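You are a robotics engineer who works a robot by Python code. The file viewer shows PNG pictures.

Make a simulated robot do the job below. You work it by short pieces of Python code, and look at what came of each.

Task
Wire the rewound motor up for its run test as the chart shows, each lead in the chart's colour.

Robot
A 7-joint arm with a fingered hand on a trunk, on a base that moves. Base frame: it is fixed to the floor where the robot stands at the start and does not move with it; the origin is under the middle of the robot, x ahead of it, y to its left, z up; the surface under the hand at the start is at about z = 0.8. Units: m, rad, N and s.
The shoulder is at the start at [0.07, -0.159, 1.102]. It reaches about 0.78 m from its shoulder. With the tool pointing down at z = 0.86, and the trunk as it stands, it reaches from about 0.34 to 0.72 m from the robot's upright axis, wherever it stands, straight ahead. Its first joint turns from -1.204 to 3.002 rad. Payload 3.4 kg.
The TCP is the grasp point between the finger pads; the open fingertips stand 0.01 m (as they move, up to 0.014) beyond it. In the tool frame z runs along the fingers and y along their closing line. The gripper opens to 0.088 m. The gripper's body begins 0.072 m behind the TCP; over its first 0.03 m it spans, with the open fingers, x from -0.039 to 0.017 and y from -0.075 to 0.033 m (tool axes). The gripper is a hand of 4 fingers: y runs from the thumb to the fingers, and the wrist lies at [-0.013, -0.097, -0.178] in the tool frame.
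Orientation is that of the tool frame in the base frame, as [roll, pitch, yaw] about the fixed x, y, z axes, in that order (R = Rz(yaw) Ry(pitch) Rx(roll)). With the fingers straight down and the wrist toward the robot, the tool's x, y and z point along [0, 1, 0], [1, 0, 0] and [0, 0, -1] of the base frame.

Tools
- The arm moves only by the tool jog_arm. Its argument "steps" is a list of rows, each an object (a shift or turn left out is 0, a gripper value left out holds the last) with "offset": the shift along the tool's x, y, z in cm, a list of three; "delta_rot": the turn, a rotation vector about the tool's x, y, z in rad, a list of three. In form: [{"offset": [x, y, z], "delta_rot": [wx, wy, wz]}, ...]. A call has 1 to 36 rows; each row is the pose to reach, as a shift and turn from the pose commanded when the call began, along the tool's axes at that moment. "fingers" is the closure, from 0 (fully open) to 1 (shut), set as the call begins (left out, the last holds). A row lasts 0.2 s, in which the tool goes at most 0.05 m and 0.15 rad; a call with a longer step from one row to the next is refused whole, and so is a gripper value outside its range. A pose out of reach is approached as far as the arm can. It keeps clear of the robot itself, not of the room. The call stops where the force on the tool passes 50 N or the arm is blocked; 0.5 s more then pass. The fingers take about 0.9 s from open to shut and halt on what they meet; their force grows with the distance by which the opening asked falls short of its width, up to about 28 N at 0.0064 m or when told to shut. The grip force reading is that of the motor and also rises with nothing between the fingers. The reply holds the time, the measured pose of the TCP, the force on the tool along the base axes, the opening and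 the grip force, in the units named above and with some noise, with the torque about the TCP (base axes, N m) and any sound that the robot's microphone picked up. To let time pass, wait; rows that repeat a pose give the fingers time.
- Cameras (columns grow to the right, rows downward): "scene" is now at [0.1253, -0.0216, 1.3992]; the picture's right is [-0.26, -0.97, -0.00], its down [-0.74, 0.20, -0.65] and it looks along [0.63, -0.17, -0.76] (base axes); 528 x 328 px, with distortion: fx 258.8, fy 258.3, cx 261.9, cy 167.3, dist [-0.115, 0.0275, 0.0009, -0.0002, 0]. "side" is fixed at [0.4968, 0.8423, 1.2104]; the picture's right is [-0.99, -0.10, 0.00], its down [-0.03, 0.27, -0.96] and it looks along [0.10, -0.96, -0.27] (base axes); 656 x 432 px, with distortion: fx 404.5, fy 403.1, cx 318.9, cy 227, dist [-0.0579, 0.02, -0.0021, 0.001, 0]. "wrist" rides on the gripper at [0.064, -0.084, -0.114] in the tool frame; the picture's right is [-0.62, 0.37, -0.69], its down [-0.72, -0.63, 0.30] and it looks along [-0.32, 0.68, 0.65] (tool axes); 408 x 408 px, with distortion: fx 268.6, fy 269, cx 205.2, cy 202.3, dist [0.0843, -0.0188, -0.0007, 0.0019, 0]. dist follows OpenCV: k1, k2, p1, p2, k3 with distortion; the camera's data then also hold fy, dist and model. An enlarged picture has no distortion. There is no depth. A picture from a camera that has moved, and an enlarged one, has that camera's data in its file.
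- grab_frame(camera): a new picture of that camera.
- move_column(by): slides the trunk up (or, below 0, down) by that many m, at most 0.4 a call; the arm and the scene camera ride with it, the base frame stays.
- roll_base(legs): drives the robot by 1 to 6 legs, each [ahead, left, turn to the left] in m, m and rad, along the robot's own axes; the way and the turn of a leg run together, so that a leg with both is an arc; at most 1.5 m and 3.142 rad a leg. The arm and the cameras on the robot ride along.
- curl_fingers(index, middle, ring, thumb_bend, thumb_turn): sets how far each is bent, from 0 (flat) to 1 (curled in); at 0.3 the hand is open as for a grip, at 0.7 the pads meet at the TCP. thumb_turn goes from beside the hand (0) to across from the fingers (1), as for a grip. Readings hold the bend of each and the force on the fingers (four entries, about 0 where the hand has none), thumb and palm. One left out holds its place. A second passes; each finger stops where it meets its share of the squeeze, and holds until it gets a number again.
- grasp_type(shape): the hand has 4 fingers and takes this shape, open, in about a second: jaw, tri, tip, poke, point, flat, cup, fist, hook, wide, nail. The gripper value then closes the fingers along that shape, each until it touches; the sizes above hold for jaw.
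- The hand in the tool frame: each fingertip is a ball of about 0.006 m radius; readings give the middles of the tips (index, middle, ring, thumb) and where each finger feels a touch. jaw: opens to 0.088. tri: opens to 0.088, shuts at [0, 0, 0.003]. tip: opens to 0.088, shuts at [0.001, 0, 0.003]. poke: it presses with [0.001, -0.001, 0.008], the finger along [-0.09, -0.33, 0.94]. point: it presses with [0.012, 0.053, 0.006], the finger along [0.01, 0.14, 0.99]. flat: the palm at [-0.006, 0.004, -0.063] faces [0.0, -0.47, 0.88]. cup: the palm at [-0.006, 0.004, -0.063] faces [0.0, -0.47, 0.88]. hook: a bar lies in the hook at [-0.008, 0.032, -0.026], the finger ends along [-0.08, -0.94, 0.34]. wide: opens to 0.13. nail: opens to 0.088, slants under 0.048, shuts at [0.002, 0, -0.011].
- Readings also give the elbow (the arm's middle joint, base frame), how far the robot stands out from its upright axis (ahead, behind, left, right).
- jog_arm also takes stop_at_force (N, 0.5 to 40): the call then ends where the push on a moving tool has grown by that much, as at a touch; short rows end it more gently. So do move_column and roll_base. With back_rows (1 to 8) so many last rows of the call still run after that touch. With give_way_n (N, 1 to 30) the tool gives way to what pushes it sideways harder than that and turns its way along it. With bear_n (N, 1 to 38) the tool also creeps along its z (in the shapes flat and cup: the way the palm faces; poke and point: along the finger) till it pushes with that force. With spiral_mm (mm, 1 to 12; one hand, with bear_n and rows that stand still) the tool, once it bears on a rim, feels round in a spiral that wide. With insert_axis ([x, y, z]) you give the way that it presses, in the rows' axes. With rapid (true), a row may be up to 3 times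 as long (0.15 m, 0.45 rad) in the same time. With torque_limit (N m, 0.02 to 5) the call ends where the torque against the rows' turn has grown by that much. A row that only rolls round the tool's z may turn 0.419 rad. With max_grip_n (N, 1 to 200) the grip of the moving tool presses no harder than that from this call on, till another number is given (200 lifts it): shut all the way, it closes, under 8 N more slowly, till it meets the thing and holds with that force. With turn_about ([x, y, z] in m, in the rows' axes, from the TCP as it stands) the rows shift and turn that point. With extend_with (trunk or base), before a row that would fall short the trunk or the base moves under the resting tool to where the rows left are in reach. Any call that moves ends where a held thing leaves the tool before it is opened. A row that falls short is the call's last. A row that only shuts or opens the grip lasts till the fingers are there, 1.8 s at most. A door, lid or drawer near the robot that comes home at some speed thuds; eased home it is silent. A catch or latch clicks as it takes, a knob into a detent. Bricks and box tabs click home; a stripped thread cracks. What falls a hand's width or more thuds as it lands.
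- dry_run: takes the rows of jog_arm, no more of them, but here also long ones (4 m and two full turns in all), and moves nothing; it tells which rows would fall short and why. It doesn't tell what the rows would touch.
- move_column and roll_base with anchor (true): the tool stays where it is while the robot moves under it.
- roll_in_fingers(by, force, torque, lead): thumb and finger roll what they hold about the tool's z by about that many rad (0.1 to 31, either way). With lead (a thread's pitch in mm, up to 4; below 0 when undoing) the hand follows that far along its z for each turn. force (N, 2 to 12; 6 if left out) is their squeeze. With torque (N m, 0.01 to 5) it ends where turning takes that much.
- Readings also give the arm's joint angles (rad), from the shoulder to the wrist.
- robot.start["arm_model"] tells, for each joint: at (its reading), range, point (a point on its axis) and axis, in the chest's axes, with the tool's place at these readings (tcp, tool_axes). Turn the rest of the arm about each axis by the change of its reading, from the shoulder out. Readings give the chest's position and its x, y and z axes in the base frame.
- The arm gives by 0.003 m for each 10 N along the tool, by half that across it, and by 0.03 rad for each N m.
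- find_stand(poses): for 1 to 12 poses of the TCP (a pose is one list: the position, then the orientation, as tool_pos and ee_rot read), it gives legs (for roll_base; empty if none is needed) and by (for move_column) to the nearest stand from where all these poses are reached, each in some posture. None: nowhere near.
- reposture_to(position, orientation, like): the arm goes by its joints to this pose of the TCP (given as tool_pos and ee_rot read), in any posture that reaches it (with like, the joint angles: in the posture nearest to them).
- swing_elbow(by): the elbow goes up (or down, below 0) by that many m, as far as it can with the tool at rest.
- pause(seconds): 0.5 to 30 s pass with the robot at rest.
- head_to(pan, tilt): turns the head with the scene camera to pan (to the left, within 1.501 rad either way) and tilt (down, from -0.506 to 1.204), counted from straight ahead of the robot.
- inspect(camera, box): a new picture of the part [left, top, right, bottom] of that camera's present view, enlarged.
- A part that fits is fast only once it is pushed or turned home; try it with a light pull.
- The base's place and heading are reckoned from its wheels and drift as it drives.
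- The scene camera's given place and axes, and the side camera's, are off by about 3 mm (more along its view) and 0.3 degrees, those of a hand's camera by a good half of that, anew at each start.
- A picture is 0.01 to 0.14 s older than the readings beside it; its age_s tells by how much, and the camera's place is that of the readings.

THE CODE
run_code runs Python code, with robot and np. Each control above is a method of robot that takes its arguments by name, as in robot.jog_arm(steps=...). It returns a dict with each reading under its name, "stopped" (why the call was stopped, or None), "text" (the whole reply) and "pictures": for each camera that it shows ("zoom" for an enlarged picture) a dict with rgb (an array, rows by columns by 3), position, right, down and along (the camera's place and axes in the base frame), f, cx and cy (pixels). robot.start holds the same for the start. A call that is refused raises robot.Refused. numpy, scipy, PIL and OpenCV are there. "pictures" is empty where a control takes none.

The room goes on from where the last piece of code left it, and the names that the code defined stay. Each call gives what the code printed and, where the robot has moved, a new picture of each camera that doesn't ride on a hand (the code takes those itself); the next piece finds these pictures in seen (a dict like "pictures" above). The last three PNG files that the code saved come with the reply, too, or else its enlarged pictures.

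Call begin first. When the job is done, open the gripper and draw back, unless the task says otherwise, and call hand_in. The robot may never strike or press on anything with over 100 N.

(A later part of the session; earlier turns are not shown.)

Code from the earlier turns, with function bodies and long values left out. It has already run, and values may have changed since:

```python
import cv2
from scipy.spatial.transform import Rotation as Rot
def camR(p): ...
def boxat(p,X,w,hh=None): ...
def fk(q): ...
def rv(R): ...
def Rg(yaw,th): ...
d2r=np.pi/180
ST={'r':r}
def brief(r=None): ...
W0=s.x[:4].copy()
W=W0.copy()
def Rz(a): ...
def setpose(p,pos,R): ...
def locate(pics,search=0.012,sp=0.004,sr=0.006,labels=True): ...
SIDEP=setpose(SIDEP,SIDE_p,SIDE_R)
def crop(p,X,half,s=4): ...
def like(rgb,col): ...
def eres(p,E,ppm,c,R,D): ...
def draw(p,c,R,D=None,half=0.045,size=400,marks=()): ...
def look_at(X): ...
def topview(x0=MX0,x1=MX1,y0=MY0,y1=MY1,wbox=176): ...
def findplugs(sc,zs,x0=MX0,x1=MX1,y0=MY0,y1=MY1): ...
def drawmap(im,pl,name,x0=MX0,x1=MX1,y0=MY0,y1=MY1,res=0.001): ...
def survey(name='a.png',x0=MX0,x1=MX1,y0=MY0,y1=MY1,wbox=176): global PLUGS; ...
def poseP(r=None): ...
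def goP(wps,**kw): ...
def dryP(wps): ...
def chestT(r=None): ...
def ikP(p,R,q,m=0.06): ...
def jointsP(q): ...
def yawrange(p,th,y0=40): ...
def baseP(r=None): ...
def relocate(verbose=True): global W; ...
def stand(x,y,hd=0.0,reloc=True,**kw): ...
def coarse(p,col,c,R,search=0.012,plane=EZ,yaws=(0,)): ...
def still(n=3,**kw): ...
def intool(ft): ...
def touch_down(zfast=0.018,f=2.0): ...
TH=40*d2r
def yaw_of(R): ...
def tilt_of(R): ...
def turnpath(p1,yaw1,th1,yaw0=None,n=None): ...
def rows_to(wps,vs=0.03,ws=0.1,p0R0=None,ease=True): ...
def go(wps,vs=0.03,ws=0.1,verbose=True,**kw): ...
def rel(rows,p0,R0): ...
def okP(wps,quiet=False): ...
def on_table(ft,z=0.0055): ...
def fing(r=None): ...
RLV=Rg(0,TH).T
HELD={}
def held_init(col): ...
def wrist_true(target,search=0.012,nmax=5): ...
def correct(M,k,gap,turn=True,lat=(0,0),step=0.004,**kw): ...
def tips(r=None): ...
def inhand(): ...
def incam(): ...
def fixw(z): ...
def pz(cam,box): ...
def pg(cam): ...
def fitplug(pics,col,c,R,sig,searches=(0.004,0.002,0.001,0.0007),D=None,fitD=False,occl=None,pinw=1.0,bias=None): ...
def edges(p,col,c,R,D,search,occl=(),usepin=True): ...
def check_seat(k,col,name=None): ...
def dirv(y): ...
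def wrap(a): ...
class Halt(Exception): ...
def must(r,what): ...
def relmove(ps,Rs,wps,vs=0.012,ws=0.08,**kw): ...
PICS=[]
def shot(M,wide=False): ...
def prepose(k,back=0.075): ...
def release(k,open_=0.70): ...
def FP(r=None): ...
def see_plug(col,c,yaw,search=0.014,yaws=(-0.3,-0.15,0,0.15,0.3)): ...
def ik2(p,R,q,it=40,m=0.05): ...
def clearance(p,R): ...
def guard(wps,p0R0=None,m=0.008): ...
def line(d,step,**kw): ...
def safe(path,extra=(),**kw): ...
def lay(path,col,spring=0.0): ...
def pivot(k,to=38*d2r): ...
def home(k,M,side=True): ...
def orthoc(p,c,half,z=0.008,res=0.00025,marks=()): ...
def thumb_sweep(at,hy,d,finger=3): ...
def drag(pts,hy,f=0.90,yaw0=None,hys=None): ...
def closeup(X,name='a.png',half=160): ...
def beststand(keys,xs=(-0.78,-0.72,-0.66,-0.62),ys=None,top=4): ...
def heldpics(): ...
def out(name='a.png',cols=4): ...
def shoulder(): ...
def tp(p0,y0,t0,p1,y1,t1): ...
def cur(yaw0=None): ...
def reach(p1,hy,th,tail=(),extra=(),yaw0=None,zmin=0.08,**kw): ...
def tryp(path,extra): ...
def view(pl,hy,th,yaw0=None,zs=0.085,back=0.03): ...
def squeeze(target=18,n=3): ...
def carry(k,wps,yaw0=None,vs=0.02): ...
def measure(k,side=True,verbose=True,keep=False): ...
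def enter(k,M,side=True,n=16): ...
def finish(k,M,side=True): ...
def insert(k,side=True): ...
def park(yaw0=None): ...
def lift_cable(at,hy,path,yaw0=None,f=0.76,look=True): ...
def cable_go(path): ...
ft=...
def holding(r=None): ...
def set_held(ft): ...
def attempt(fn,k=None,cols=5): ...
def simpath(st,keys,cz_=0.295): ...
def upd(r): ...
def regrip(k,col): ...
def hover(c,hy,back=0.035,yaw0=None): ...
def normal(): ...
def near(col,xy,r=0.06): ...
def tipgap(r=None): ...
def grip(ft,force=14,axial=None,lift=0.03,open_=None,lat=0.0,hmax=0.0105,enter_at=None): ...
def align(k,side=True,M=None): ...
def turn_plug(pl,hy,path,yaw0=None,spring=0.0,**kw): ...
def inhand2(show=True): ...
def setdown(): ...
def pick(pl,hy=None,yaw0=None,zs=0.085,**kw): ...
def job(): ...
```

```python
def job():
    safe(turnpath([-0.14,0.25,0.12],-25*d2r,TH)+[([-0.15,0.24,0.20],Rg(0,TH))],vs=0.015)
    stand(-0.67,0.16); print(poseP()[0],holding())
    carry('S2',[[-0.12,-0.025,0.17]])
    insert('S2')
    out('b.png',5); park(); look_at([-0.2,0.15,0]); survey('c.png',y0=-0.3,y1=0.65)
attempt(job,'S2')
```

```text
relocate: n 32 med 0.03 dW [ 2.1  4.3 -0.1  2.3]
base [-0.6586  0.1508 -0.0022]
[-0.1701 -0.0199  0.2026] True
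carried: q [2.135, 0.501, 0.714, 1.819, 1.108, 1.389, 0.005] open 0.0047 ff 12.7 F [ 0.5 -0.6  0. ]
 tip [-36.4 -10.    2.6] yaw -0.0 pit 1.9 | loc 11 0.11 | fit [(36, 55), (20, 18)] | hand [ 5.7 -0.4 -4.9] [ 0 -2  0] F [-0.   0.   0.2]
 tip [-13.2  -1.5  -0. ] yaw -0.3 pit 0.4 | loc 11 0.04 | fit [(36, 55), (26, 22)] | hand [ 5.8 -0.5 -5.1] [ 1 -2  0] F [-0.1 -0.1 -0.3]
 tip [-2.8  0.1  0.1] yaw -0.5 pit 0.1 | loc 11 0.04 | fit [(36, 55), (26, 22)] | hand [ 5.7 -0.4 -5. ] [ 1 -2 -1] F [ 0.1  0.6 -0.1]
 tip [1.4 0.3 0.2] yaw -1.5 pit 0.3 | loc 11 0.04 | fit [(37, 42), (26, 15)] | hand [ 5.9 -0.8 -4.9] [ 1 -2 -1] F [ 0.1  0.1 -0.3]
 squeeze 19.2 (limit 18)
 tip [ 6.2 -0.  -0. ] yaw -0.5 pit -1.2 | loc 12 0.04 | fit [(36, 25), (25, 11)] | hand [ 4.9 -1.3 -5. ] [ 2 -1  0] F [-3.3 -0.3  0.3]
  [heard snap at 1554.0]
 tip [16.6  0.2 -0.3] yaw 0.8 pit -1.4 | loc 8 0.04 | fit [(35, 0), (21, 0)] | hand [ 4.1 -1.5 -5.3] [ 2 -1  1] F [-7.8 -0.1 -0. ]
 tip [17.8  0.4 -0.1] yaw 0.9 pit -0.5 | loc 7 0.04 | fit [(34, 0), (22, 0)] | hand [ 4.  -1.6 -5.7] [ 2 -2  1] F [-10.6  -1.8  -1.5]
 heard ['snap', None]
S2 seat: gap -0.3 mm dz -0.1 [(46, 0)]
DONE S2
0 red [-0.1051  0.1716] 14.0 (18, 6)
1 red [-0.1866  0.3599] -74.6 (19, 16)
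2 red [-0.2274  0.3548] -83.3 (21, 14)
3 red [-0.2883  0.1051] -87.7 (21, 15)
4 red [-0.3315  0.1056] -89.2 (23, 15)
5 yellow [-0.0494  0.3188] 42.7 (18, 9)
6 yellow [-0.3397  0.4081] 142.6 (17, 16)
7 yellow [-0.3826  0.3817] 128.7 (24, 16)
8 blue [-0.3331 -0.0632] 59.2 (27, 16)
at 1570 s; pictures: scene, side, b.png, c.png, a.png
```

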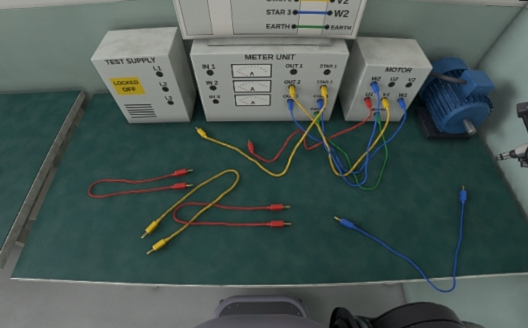

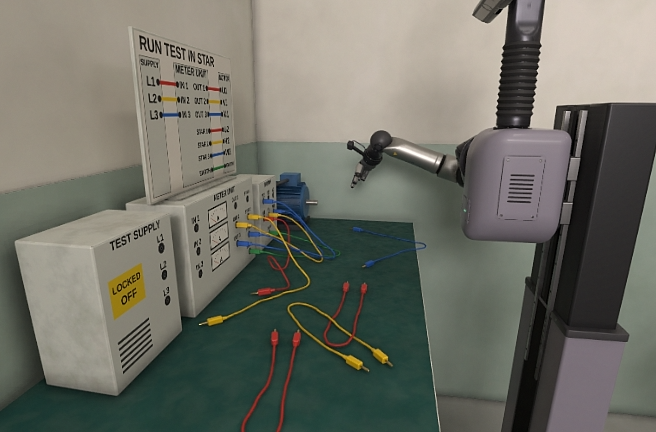

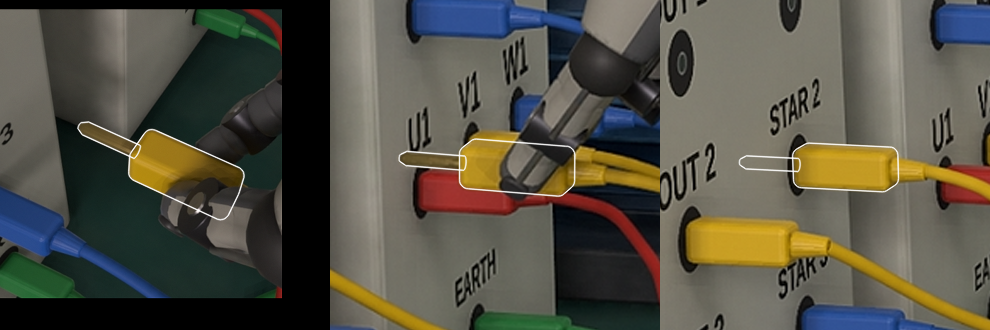

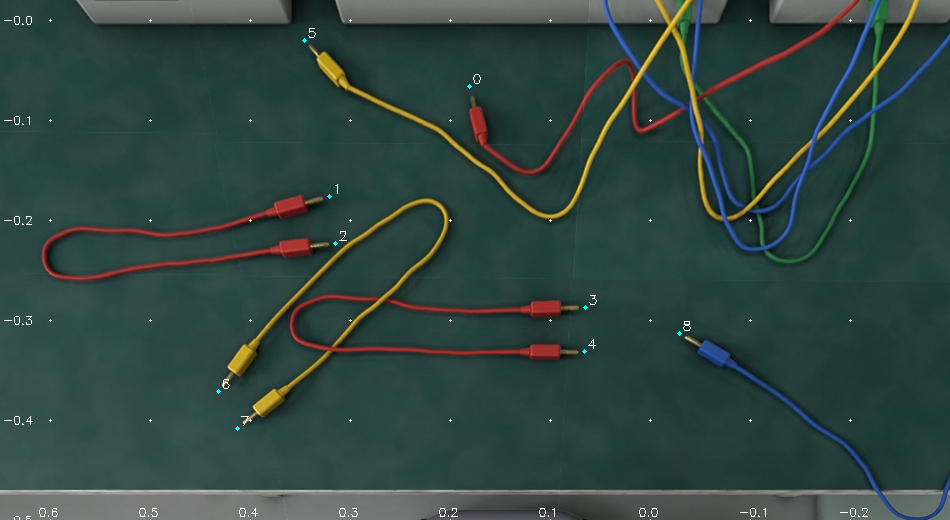

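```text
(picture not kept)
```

```python
def job():
    stand(-0.67,0.36)
    pl=near('yellow',[-0.049,0.319],0.03); pick(pl)
    safe(turnpath([-0.10,0.27,0.14],20*d2r,TH)+[([-0.16,0.12,0.25],Rg(0,TH))],vs=0.015)
    stand(-0.67,0.07); print(poseP()[0],holding())
    carry('V2',[[-0.13,-0.255,0.20]])
    insert('V2')
attempt(job,'V2')
```

```text
relocate: n 38 med 0.06 dW [1.2 0.3 0.1 3.2]
base [-0.6781  0.3539  0.0116]
seen: [-0.0504  0.3283  0.0059] d [-1.1  9.5 -0.1] yaw 42.7 roll,pitch [ 0.2 -0.1] [(70, 43)] [0.042] score 1.0
down: 7.0 mm over the plug axis, Fz 2.6 touch [0, 0, 0, 1]
 squeeze 11.6 (limit 200)
in hand [ 4.2 -1.  -4.3] roll,pitch,yaw [-1.  0.  5.] [(49, 54)] [ 2.8 -8.4 -1.7  2.5 10.6 -0.4]
relocate: n 26 med 0.03 dW [-0.5  1.5 -0.1  2.9]
base [-0.6661  0.0729 -0.0013]
[-0.1548 -0.1651  0.249 ] True
carried: q [2.182, 0.962, 0.684, 1.791, 0.867, 1.255, -0.337] open 0.0091 ff 10.9 F [-0.5 -0.2  0.1]
 tip [-33.8   0.1  15.1] yaw -3.0 pit 10.6 | loc 0 0.00 | fit [(39, 59), (4, 7)] | hand [6.6 1.8 1.1] [  2 -11  -3] F [-0.   0.  -0.4]
HALT poor first measure
at 1615 s; pictures: scene, side, a.png
```

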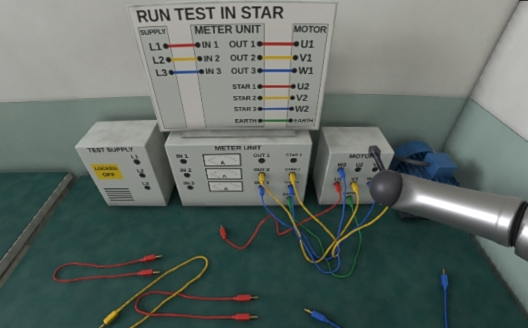

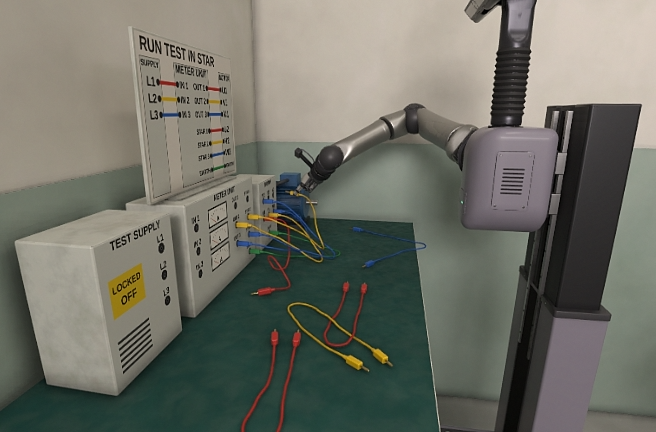

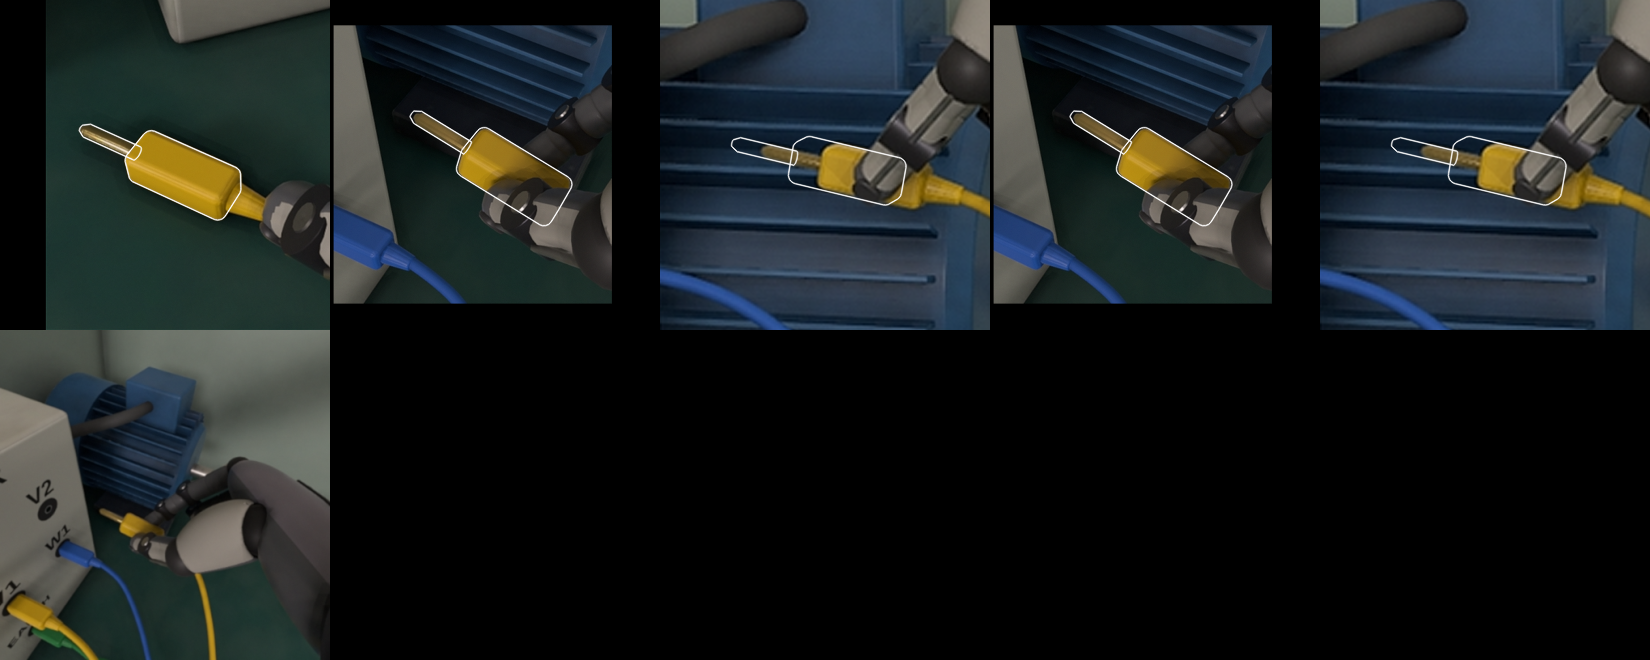

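```python
_locate0=locate
def locate(pics,search=0.012,sp=0.004,sr=0.006,labels=True):
    best=_locate0(pics,search,sp,sr,labels); good=lambda L:len(set(L['names']))>=3 and L['rms']<0.2
    if good(best): return best
    p0=np.array(pics[0]['position']); R0=camR(pics[0])
    for d in ([-0.007,0,0],[0.007,0,0],[0,0.012,0],[0,-0.012,0],[-0.014,0,0],[0.014,0,0]):
        L=_locate0([setpose(p,p0+d,R0) for p in pics],0.016,0.008,sr,labels)
        if good(L): return L
        if len(set(L['names']))>len(set(best['names'])): best=L
    return best
w,L,pt,Rt=wrist_true('V2'); print(L['names'],L['rms'],'arm err',np.round((pt-poseP()[0])*1e3,1),np.round(rv(Rt@poseP()[1].T)*1e3,1))
print('W',W,'W0',W0); print(ST['r']['robot x, y, heading'],ST['r']['chest position'],ST['r']['chest axes'])
relocate()
w,L,pt,Rt=wrist_true('V2'); print(L['names'],L['rms'],'arm err',np.round((pt-poseP()[0])*1e3,1),np.round(rv(Rt@poseP()[1].T)*1e3,1))
P_,R_,_,_=fk(np.array(ST['r']['joint angles'])); cp,cR=chestT(); print('model tcp',cp+cR@P_,'reading',ST['r']['tool_pos'])
out()
```

```text
['V2', 'lV2', 'lW1'] 0.00931209385988604 arm err [ -5.7 -10.9  -0.2] [-0.3 -1.4 -0.6]
W [ 0.8008 -0.177   0.7981 -0.0707] W0 [ 0.798  -0.1894  0.798  -0.0893]
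[0.1411, -0.0574, -0.072] [0.1419, -0.0623, 1.1134] [[0.9974, -0.0717, -0.0006], [0.0717, 0.9974, 0.0015], [0.0005, -0.0016, 1.0]]
relocate: n 30 med 0.02 dW [-0.2 -0.   0.1 -0.2]
base [-0.6661  0.0729 -0.001 ]
['V2', 'lV2', 'lW1'] 0.009210913064041343 arm err [ -5.7 -10.9  -0.3] [-0.3 -1.4 -0.6]
model tcp [ 0.7025 -0.4415  0.9573] reading [0.7023, -0.4418, 0.9559]
at 1617 s; pictures: scene, side, a.png
```

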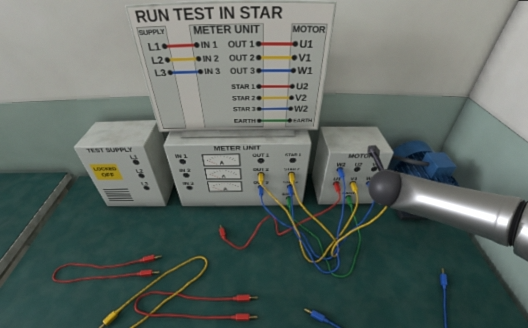

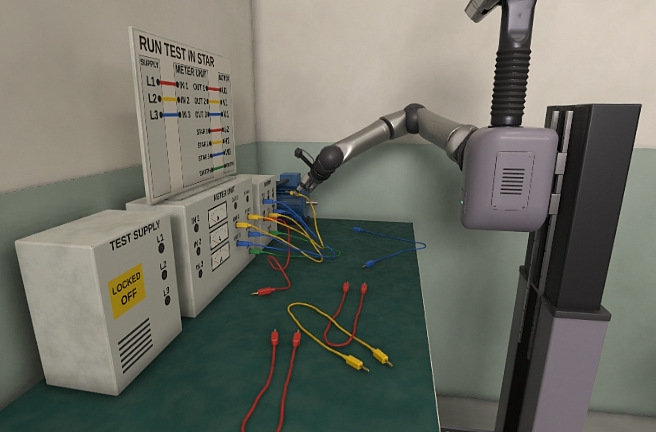

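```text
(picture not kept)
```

```python
def P2B(P,Wc=None):
    Wc=W if Wc is None else Wc
    return np.asarray(P,float)@Rz(Wc[3]).T+Wc[:3]
def B2P(X,Wc=None):
    Wc=W if Wc is None else Wc
    return (np.asarray(X,float)-Wc[:3])@Rz(Wc[3])
def job():
    print(poseP()[0],baseP())
    safe((prepose('V2',0.068),Rg(0,TH)),vs=0.008)
    held_init('yellow'); HELD['c']=RLV@np.array([0.005,0,-0.004])
    insert('V2')
    out('b.png',5); park(); look_at([-0.2,0.15,0]); survey('c.png',y0=-0.3,y1=0.65)
attempt(job,'V2')
```

```text
[-0.0793 -0.2711  0.1578] [-0.6663  0.0725 -0.001 ]
 tip [-27.7  -0.5  10.5] yaw -3.0 pit 9.6 | loc 5 0.01 | fit [(39, 58), (20, 20)] | hand [ 7.3 -0.6 -2.5] [  2 -10  -3] F [-0.2 -0.  -0.4]
 tip [-12.9  -2.4  -0. ] yaw -0.1 pit 0.5 | loc 5 0.01 | fit [(39, 58), (20, 20)] | hand [ 7.3 -0.7 -2.6] [  2 -10  -3] F [-0.4  0.   0.3]
 tip [-6.2  3.4 -0.3] yaw 3.5 pit -0.3 | loc 6 0.01 | fit [(39, 53), (19, 19)] | hand [ 6.8 -0.2 -2.7] [ 1 -9  1] F [-0.2 -0.2  0.3]
 tip [-2.  -0.1  0.4] yaw 2.4 pit 0.4 | loc 6 0.01 | fit [(38, 54), (20, 19)] | hand [ 7.  -0.4 -2.3] [  1 -10   0] F [-0.1 -0.1  0.2]
 tip [ 1.7 -0.5  0.3] yaw 2.0 pit -0.4 | loc 6 0.02 | fit [(39, 41), (19, 13)] | hand [ 7.  -0.4 -2.3] [ 2 -9 -1] F [-0.1  0.2 -0.6]
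 pivoted by 7
 squeeze 11.5 (limit 200)
 tip [ 5.8 -0.2 -0. ] yaw 1.5 pit 0.5 | loc 6 0.02 | fit [(36, 28), (20, 7)] | hand [ 4.6 -0.5 -3.7] [ 2 -3 -1] F [-1.3  0.8  0.1]
 tip [11.7  0.3  0.4] yaw 2.2 pit 0.8 | loc 6 0.03 | fit [(34, 7), (18, 0)] | hand [ 3.3 -1.  -3.8] [ 2 -3 -1] F [-8.3  2.8  0.7]
 tip [12.1  0.3  0.3] yaw 2.7 pit 0.9 | loc 6 0.03 | fit [(34, 5), (18, 0)] | hand [ 2.9 -1.  -4. ] [ 2 -4  0] F [-12.    4.4   1.4]
 tip [12.2  0.3  0.2] yaw 2.8 pit 0.3 | loc 6 0.03 | fit [(33, 5), (19, 0)] | hand [ 2.2 -1.1 -4.5] [ 2 -3  0] F [-13.7   4.1  -0.1]
 tip [12.4 -0.3  0. ] yaw 1.8 pit 0.3 | loc 6 0.03 | fit [(31, 8), (18, 0)] | hand [ 1.9 -1.1 -4.5] [ 3 -3 -1] F [-16.2   3.7   0.8]
 tip [14.5  0.4  0.2] yaw 2.7 pit 0.7 | loc 6 0.04 | fit [(32, 0), (18, 0)] | hand [ 0.9 -1.2 -5.3] [ 2 -3  0] F [-14.5   3.8   1. ]
 heard [None, None, None, None, None]
HALT not home
at 1649 s; pictures: scene, side, a.png
```

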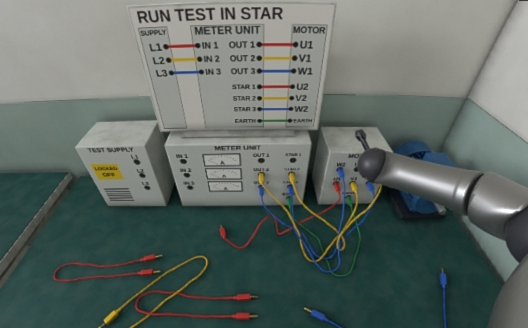

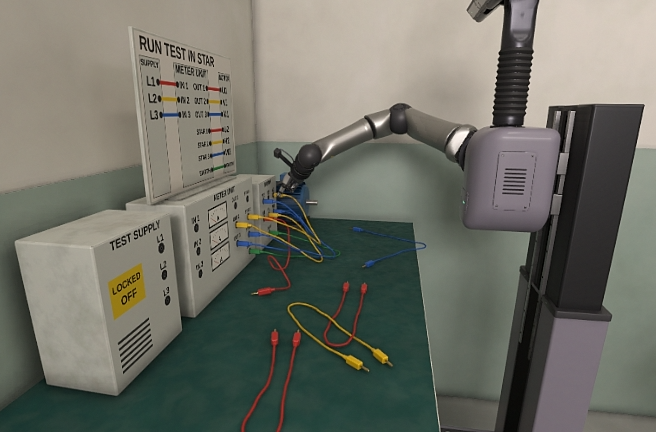

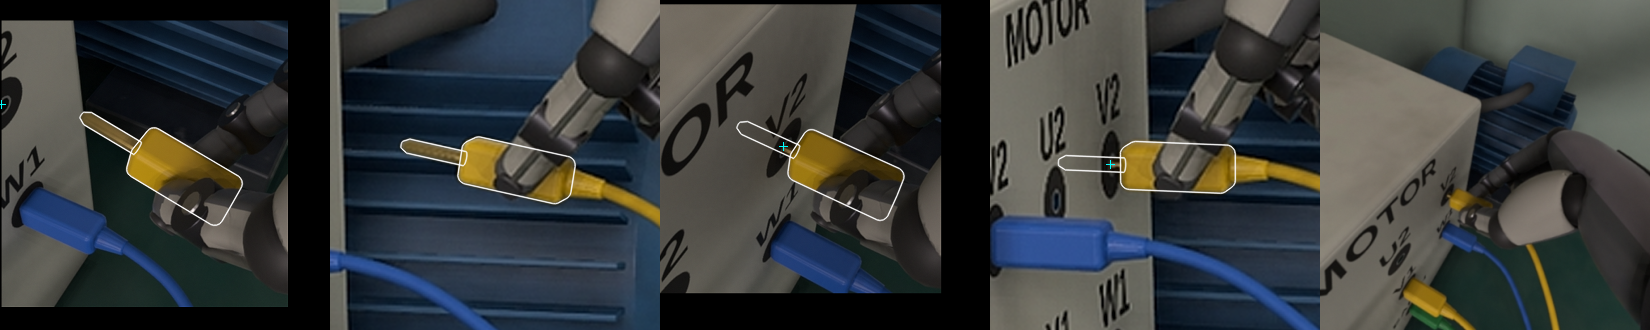

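```python
def job():
    M=measure('V2',keep=True); fing()
    line([-0.002,0.0012,0],0.0007,hold=2); M=measure('V2'); 
    squeeze(); M=measure('V2',keep=True); fing()
attempt(job,'V2')
```

```text
tip [14.4  0.4  0.2] yaw 2.7 pit 0.6 | loc 6 0.04 | fit [(32, 0), (18, 0)] | hand [ 0.9 -1.2 -5.2] [ 1 -3  0] F [-14.1   4.    0.4]
open 0.007 ff [24.4, 0.1, 0.0, 0.0, 28.9, 0.0] tips [0.0014, 0.0079, 0.0027] [-0.001, -0.0108, 0.0015] touch [[0.001, 0.0049, 0.0035], None, None, [-0.0014, -0.0069, 0.0016]] F [-13.8, 5.01, 0.42]
 tip [15.   0.4  0.3] yaw 2.1 pit 0.9 | loc 6 0.04 | fit [(32, 0), (19, 0)] | hand [ 1.8 -1.3 -4.5] [ 1 -3  0] F [-10.7   1.8   1.7]
 squeeze 19.1 (limit 18)
 tip [15.8  0.1 -0.1] yaw 1.4 pit 0.4 | loc 6 0.03 | fit [(33, 0), (21, 0)] | hand [ 2.1 -1.1 -4.5] [ 2 -3 -1] F [-9.4  0.9  1.3]
open 0.0082 ff [17.3, 0.0, 0.1, 0.0, 19.1, 0.0] tips [0.0014, 0.0079, 0.0027] [0.0008, -0.0097, 0.0014] touch [[0.0009, 0.0041, 0.0027], None, None, [0.001, -0.0065, 0.0017]] F [-9.33, 1.57, 1.3]
at 1653 s; pictures: scene, side, a.png
```

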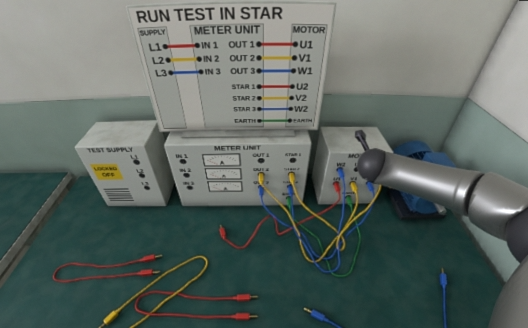

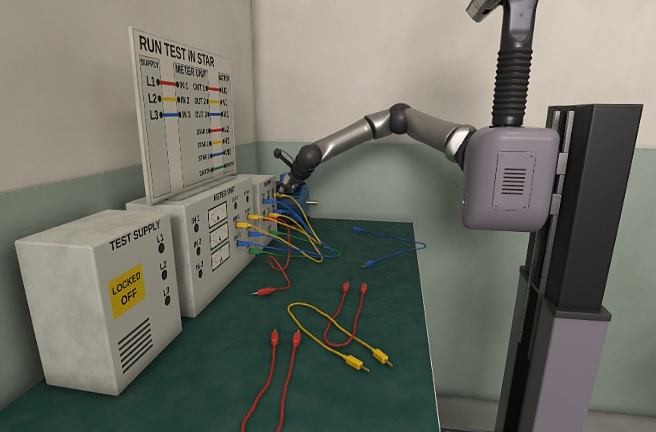

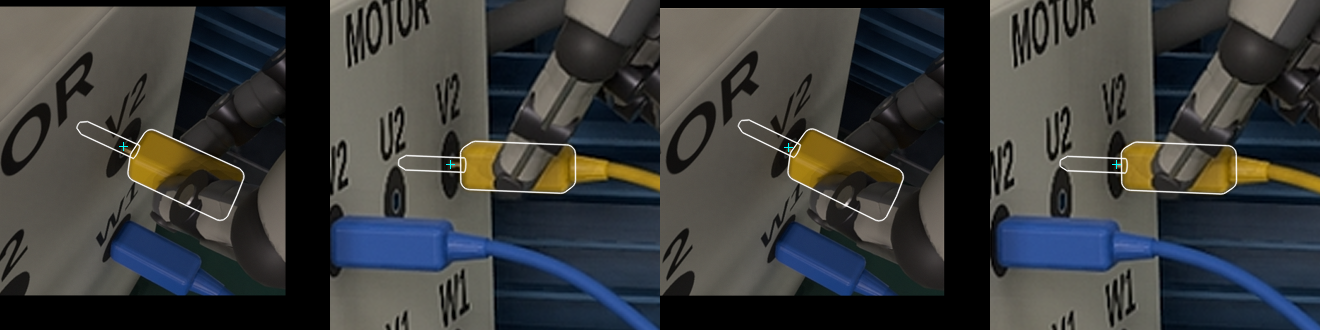

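```python
def pushhome(k,M,side=True,n=5):
    heard=[]
    for i in range(n):
        if M['e'][0]>0.0174: break
        F=FP()
        if F[0]<-19: raise Halt('high force, not home')
        dy=float(np.clip(F[1]*0.0003,-0.0012,0.0012)) if abs(F[1])>1.5 else 0.0
        r=line([0.002 if abs(F[1])<3 else 0.0003,dy,0],0.0005,stop_at_force=14,hold=2); heard.append(r.get('heard')); M=measure(k,side)
    print(' heard',heard)
    if M['e'][0]<0.0174: raise Halt('not home')
    return M
def home(k,M,side=True):
    r=line([0.008-M['e'][0],0,0],0.0007,stop_at_force=7); pivot(k); squeeze(); M=measure(k,side)
    if M['e'][0]<0.0045 or M['lat']>0.0015: raise Halt('stuck in the mouth')
    F=FP()
    if abs(F[1])>1.5: line([0,float(np.clip(F[1]*0.0003,-0.0012,0.0012)),0],0.0006,hold=2); M=measure(k,side)
    r=line([0.0215-M['e'][0],0,0],0.0006,stop_at_force=13,hold=2); print(' heard',r.get('heard')); M=measure(k,side)
    return pushhome(k,M,side)
def job():
    M=pushhome('V2',ST['M']); shot(M); release('V2'); line([-0.05,0,0.05],0.015)
    PICS.append(check_seat('V2','yellow')[35:365,35:365]); print('DONE')
attempt(job,'V2')
```

```text
[heard snap at 1654.0]
 tip [17.8  0.3  0.2] yaw 1.6 pit 0.5 | loc 5 0.02 | fit [(33, 0), (20, 0)] | hand [ 2.1 -1.1 -4.6] [ 2 -3 -1] F [-9.5  1.6  1. ]
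 heard ['snap']
V2 seat: gap 0.3 mm dz -0.1 [(37, 0)]
DONE
at 1662 s; pictures: scene, side, a.png
```

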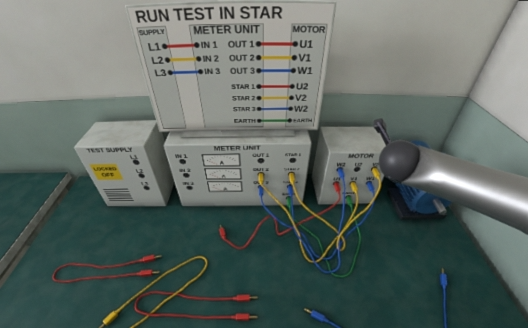

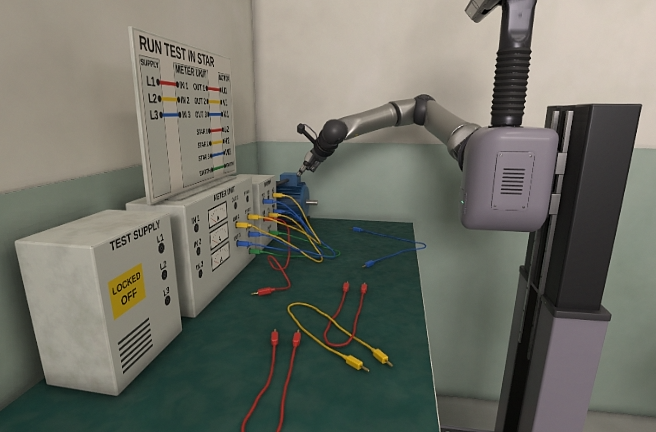

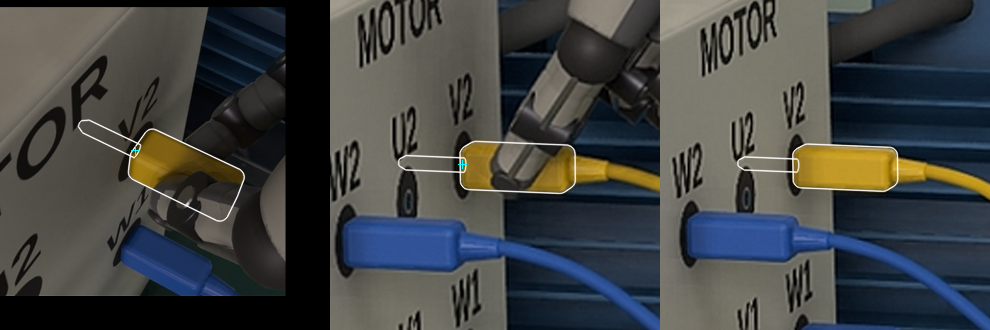

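```python
def job():
    park(); stand(-0.66,0.40); look_at([-0.22,0.3,0]); survey('b.png',y0=-0.1,y1=0.72)
attempt(job)
```

```text
relocate: n 36 med 0.03 dW [-2.   0.3 -0.   3.8]
base [-0.6598  0.3892  0.0022]
0 red [-0.1043  0.1693] 23.2 (17, 7)
1 red [-0.1864  0.3595] -74.7 (22, 16)
2 red [-0.2276  0.3545] -83.3 (23, 15)
3 red [-0.2884  0.1049] -87.7 (21, 12)
4 red [-0.3314  0.1057] -90.2 (23, 13)
5 yellow [-0.3396  0.4082] 143.9 (17, 16)
6 yellow [-0.3823  0.3817] 129.7 (17, 15)
7 blue [-0.3332 -0.0635] 59.0 (23, 14)
at 1671 s; pictures: scene, side, b.png, a.png
```

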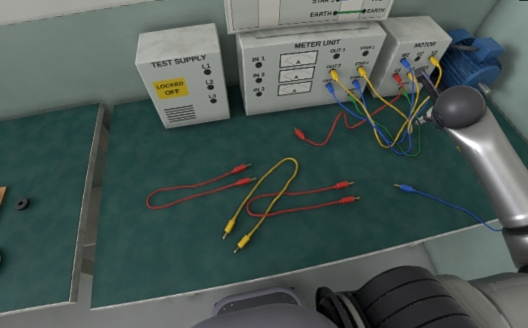

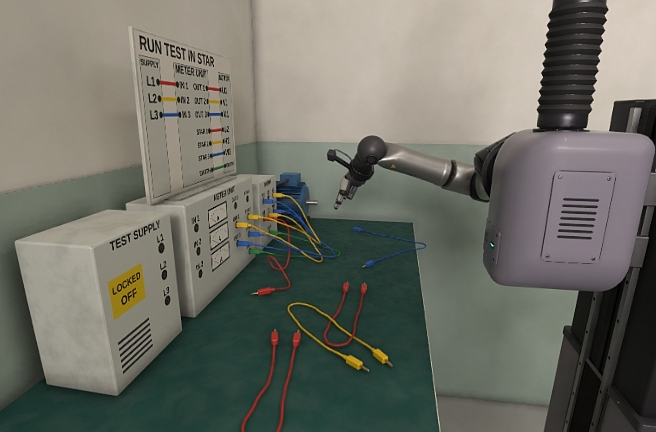

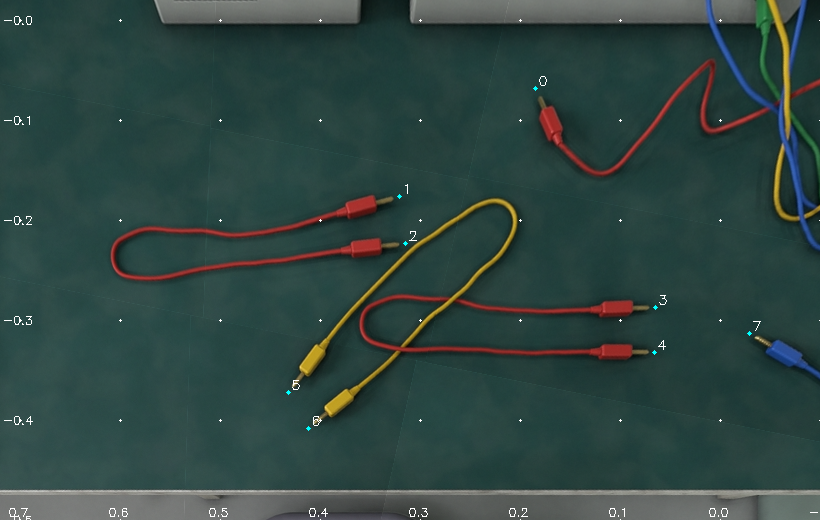

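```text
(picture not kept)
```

```python
for i in (1,2):
    pl=PLUGS[i]; c=np.r_[pl['c'][:2],0.012]
    keys=[(c+[0,0,0.08],pl['yaw'],TH),(c,pl['yaw'],TH),(c+[0,0,0.1],pl['yaw'],TH),([-0.2,0.25,0.24],0,TH)]
    print(i); beststand(keys,xs=(-0.84,-0.78,-0.72,-0.67),ys=np.arange(0.45,0.86,0.08))
```

```text
1
(0.26, 0.34, -0.67, 0.61, 1.2, [[2.0, 0.2, 0.4, 1.3, 2.1, 1.7, 0.6], [1.8, 0.2, 0.5, 1.2, 2.0, 1.6, 0.6], [2.1, 0.2, 0.4, 1.4, 2.1, 1.7, 0.6], [2.4, 1.5, 1.0, 2.2, 0.8, 1.7, -0.7]])
(0.2, 0.28, -0.67, 0.53, 1.1, [[2.0, 0.1, 0.5, 1.2, 2.2, 1.8, 0.7], [1.7, 0.0, 0.6, 1.1, 2.1, 1.7, 0.7], [2.0, 0.1, 0.5, 1.3, 2.2, 1.8, 0.7], [2.6, 1.2, 0.8, 2.3, 1.0, 1.7, -0.4]])
(0.28, 0.31, -0.72, 0.69, 0.8, [[1.9, 0.3, 0.4, 1.0, 2.0, 1.7, 0.3], [1.7, 0.2, 0.4, 0.8, 2.0, 1.6, 0.3], [1.9, 0.3, 0.4, 1.0, 2.0, 1.7, 0.3], [2.4, 1.5, 1.0, 1.9, 0.8, 1.4, -0.9]])
(0.33, 0.38, -0.72, 0.77, 0.7, [[1.9, 0.4, 0.3, 0.9, 1.9, 1.7, 0.2], [1.6, 0.4, 0.4, 0.7, 1.9, 1.6, 0.2], [1.9, 0.4, 0.3, 0.9, 1.9, 1.7, 0.1], [2.3, 1.5, 1.0, 1.7, 0.8, 1.3, -1.1]])
2
(0.24, 0.33, -0.67, 0.61, 1.4, [[2.1, 0.3, 0.4, 1.5, 2.2, 1.7, 0.7], [1.8, 0.3, 0.5, 1.4, 2.1, 1.6, 0.8], [2.1, 0.3, 0.4, 1.5, 2.2, 1.7, 0.7], [2.4, 1.5, 1.0, 2.2, 0.8, 1.7, -0.7]])
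(0.2, 0.27, -0.67, 0.53, 1.3, [[2.0, 0.1, 0.6, 1.4, 2.3, 1.8, 0.9], [1.8, 0.1, 0.6, 1.3, 2.2, 1.7, 0.9], [2.1, 0.1, 0.6, 1.4, 2.3, 1.8, 0.8], [2.5, 1.2, 0.8, 2.3, 1.0, 1.7, -0.4]])
(0.27, 0.36, -0.72, 0.69, 1.0, [[2.0, 0.3, 0.3, 1.1, 2.1, 1.7, 0.5], [1.7, 0.3, 0.4, 1.0, 2.0, 1.7, 0.5], [2.0, 0.3, 0.3, 1.2, 2.1, 1.7, 0.4], [2.3, 1.5, 1.0, 1.9, 0.8, 1.4, -0.9]])
(0.21, 0.27, -0.72, 0.61, 1.0, [[2.0, 0.2, 0.4, 1.1, 2.2, 1.8, 0.6], [1.7, 0.2, 0.5, 1.0, 2.1, 1.7, 0.6], [2.0, 0.2, 0.4, 1.2, 2.2, 1.8, 0.6], [2.4, 1.3, 0.8, 2.0, 0.9, 1.5, -0.7]])
at 1671 s; pictures: none, as the robot has not moved
```

```python
def job():
    stand(-0.68,0.58); pick(near('red',[-0.1864,0.3595],0.02)); brief(); fing()
attempt(job)
```

```text
relocate: n 45 med 0.04 dW [ 0.3  0.5 -0.2  1. ]
base [-0.68    0.5745  0.0012]
seen: [-0.1878  0.3606  0.0059] d [-1.4  1.  -0.1] yaw -74.8 roll,pitch [-0.1  0.1] [(67, 43)] [0.037] score 1.0
down: 5.6 mm over the plug axis, Fz 1.6 touch [1, 0, 0, 1]
 squeeze 12.4 (limit 200)
in hand [ 7.9 -1.7 -5.4] roll,pitch,yaw [ 1. -1.  2.] [(53, 53)] [ 3.9 -9.3 -3.   2.7  9.1 -0.6]
t 1695.0 p [0.6325, 0.2026, 0.8384] rpy [-3.132, -0.697, -1.377] F [-0.1, -0.2, -0.6] open 0.0067 q [1.754, 0.155, 0.614, 1.155, 1.991, 1.738, 0.696] elb [0.4918, 0.2331, 1.1435] chest [0.159, 0.4426, 1.1162] stop None
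open 0.0067 ff [12.3, 0.0, 0.0, 0.1, 12.4, 0.0] tips [0.0011, 0.0093, 0.0048] [0.0017, -0.0091, 0.0022] touch [[0.0004, 0.006, 0.0025], None, None, [0.0002, -0.0065, 0.0024]] F [-0.06, -0.28, 0.03]
at 1695 s; pictures: scene, side, a.png
```

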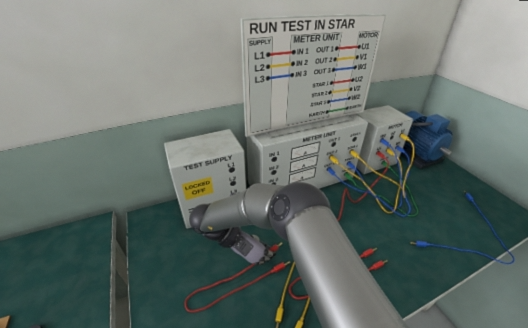

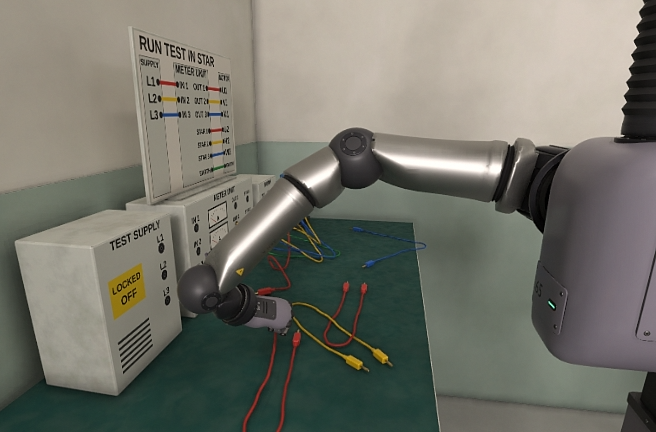

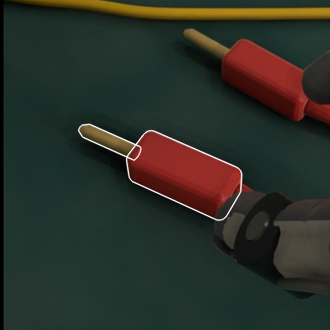

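```python
def job():
    safe(turnpath([-0.19,0.36,0.14],-60*d2r,TH),vs=0.02,stop_at_force=6)
    safe(turnpath([-0.19,0.42,0.25],0,TH),vs=0.02,stop_at_force=6); brief()
    stand(-0.67,0.22); fing(); print(poseP()[0]); look_at([-0.15,0.15,0.05])
attempt(job)
```

```text
t 1706.4 p [0.637, 0.2562, 1.048] rpy [3.139, -0.695, -0.067] F [0.9, -0.4, -0.2] open 0.0049 q [2.569, 0.482, 0.717, 2.166, 1.428, 1.482, 0.045] elb [0.3647, 0.1564, 1.3221] chest [0.1584, 0.4434, 1.1164] stop None
relocate: n 17 med 0.04 dW [0.8 1.3 0.1 2.5]
base [-0.6673  0.2289  0.0027]
open 0.0049 ff [12.0, 0.1, 0.0, 0.1, 12.0, 0.1] tips [0.0082, 0.0052, 0.003] [-0.0084, -0.0035, -0.0014] touch [[0.0058, 0.0041, 0.003], None, None, [-0.0054, -0.0019, 0.0009]] F [-0.16, 0.24, -0.07]
[-0.1802  0.0745  0.2485]
at 1714 s; pictures: scene, side, a.png
```

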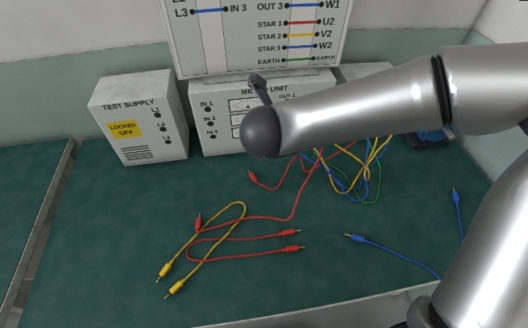

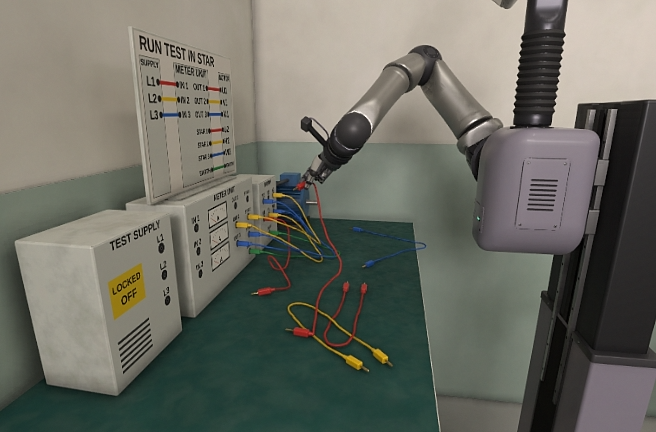

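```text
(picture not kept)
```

```python
heldpics(); out()
```

```text
at 1715 s; pictures: a.png
```

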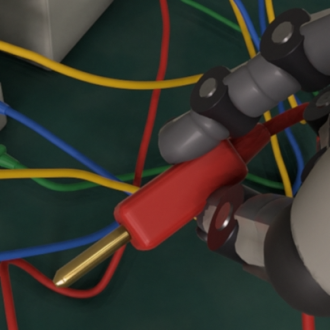

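```python
def job():
    safe([(np.array([-0.215,0.075,0.15]),Rg(0,TH)),(np.array([-0.215,0.075,0.045]),Rg(0,TH))],vs=0.015,stop_at_force=3); fing(); heldpics()
    still(6,fingers=1.0,max_grip_n=4); fing(); heldpics()
    p=poseP()[0]; PICS.append(cv2.resize(pz('side',boxat(SIDEP,p,110))['rgb'],(330,330)))
attempt(job)
```

```text
open 0.0048 ff [12.6, 0.1, 0.0, 0.0, 12.6, 0.0] tips [0.0082, 0.0052, 0.003] [-0.0087, -0.0015, -0.0002] touch [[0.006, 0.0047, 0.0022], None, None, [-0.0044, -0.0006, 0.0003]] F [-0.6, -1.1, -0.2]
open 0.0015 ff [4.3, 0.0, 0.0, 0.1, 4.2, 0.0] tips [0.001, 0.0086, 0.0036] [-0.005, -0.0107, 0.0032] touch [[0.0005, 0.0053, 0.0041], None, None, [-0.004, -0.0058, 0.0027]] F [-0.07, -0.11, -0.21]
at 1725 s; pictures: scene, side, a.png
```

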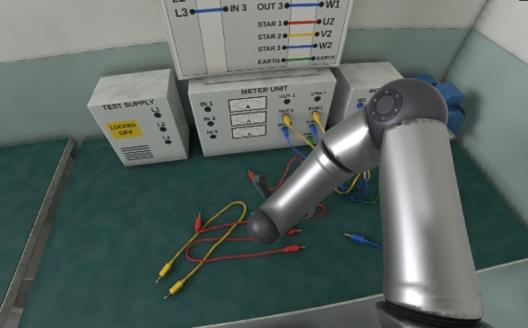

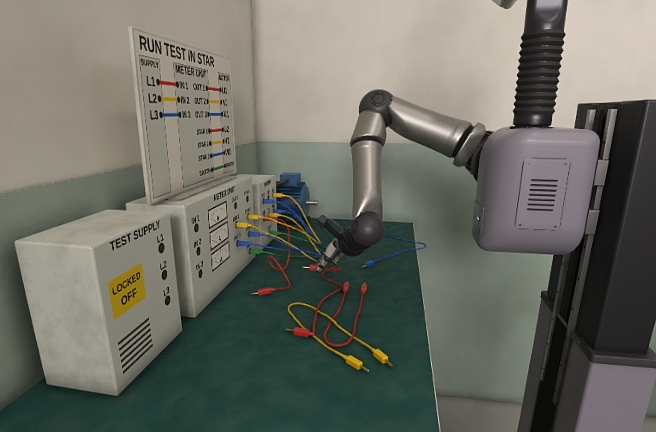

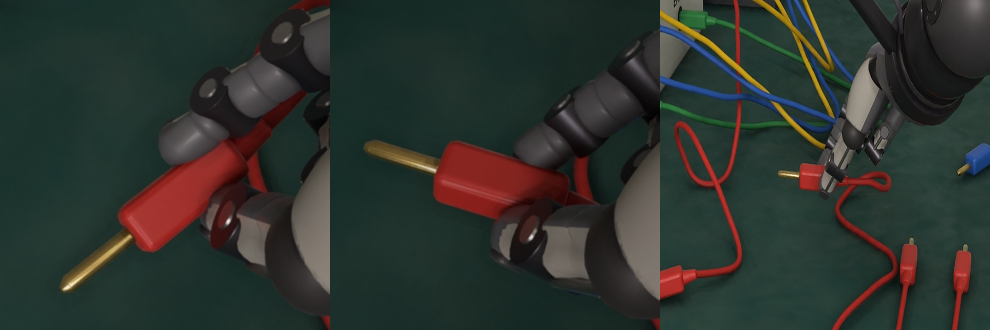

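```python
def squeeze(target=18,n=3,cap=None):
    lim=target+0.5
    if cap is None and target<=14: cap=16
    for i in range(n):
        r=still(4,fingers=1.0,max_grip_n=lim); f=0.5*(r['finger forces'][0]+r['finger forces'][4])
        if f>=target-2.0 or lim>=200 or (cap and lim>=cap): break
        lim=lim*target/max(f,1); lim=200 if lim>26 else lim
        if cap: lim=min(lim,cap)
    print(' squeeze %.1f (limit %.0f)'%(f,lim))
def job():
    pl=setdown(); pl['yaw']=0.2; pick(pl,hy=0.2,zs=0.05,force=12,axial=-0.0065); brief(); fing()
attempt(job)
```

```text
touch at [-0.2144  0.0752  0.0154] True
seen: [-0.2112  0.0787  0.0058] d [-3.6  3.1 -0.2] yaw 37.2 roll,pitch [0.4 0.1] [(66, 45)] [0.057] score 0.93
seen: [-0.2108  0.0783  0.0059] d [ 0.3 -0.4 -0.1] yaw 37.3 roll,pitch [0.4 0.1] [(70, 40)] [0.028] score 1.03
down: 6.2 mm over the plug axis, Fz 1.8 touch [0, 0, 0, 1]
 squeeze 7.7 (limit 16)
in hand [ 6.4 -0.2 -5.8] roll,pitch,yaw [-2.  1.  7.] [(51, 55)] [ 2.7 -9.  -1.2  1.9 10.9 -1.5]
t 1751.7 p [0.5874, -0.0874, 0.8387] rpy [3.138, -0.7, 0.596] F [0.2, -0.2, -0.1] open 0.0066 q [2.178, 0.347, 0.157, 2.361, 0.227, 1.143, 0.595] elb [0.4328, -0.1723, 1.2433] chest [0.1441, 0.0948, 1.1157] stop None
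open 0.0066 ff [7.7, 0.0, 0.1, 0.0, 7.8, 0.1] tips [0.0013, 0.009, 0.0027] [0.0005, -0.0109, 0.0024] touch [[0.0012, 0.0055, 0.0032], None, None, [0.0001, -0.0069, 0.0028]] F [-0.35, -0.16, 0.23]
at 1752 s; pictures: scene, side, a.png
```

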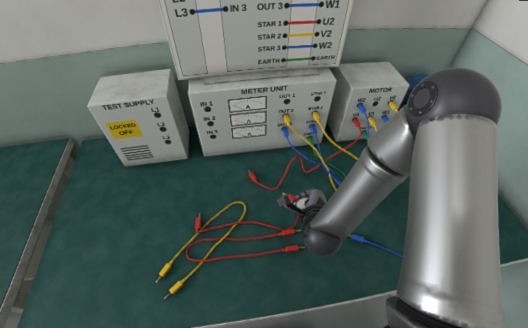

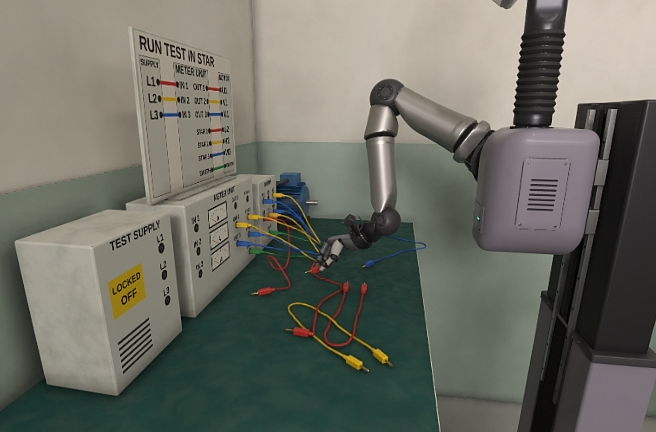

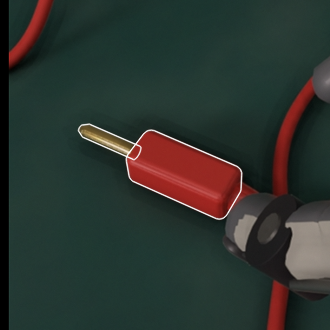

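```python
def job():
    still(4,fingers=1.0,max_grip_n=20); fing()
    safe(turnpath([-0.20,0.07,0.21],0,TH),vs=0.015,stop_at_force=6); fing()
    if abs(tips()[0]-tips()[3])>3: raise Halt('skew')
    carry('S1',[[-0.13,-0.01,0.225]]); fing(); heldpics(); look_at([-0.15,0.15,0.05])
attempt(job)
```

```text
open 0.0054 ff [9.1, 0.0, 0.0, 0.0, 9.1, 0.1] tips [0.0013, 0.009, 0.0027] [-0.0006, -0.0108, 0.0028] touch [[-0.0004, 0.0054, 0.0035], None, None, [0.0006, -0.0065, 0.0031]] F [-0.15, 0.05, -0.32]
open 0.0057 ff [9.6, 0.1, 0.1, 0.0, 9.7, 0.0] tips [0.0013, 0.009, 0.0027] [-0.0006, -0.0108, 0.0028] touch [[0.0001, 0.0051, 0.0024], None, None, [-0.0002, -0.0068, 0.0032]] F [0.6, 0.5, -1.1]
carried: q [2.445, 0.372, 0.309, 1.792, 1.326, 1.011, -0.079] open 0.006 ff 9.5 F [-0.5 -0.   0.3]
open 0.006 ff [9.5, 0.1, 0.0, 0.1, 9.8, 0.0] tips [0.0013, 0.009, 0.0027] [-0.001, -0.0104, 0.0024] touch [[-0.0003, 0.0064, 0.0033], None, None, [-0.0008, -0.0053, 0.0032]] F [-0.5, 0.0, 0.3]
at 1770 s; pictures: scene, side, a.png
```

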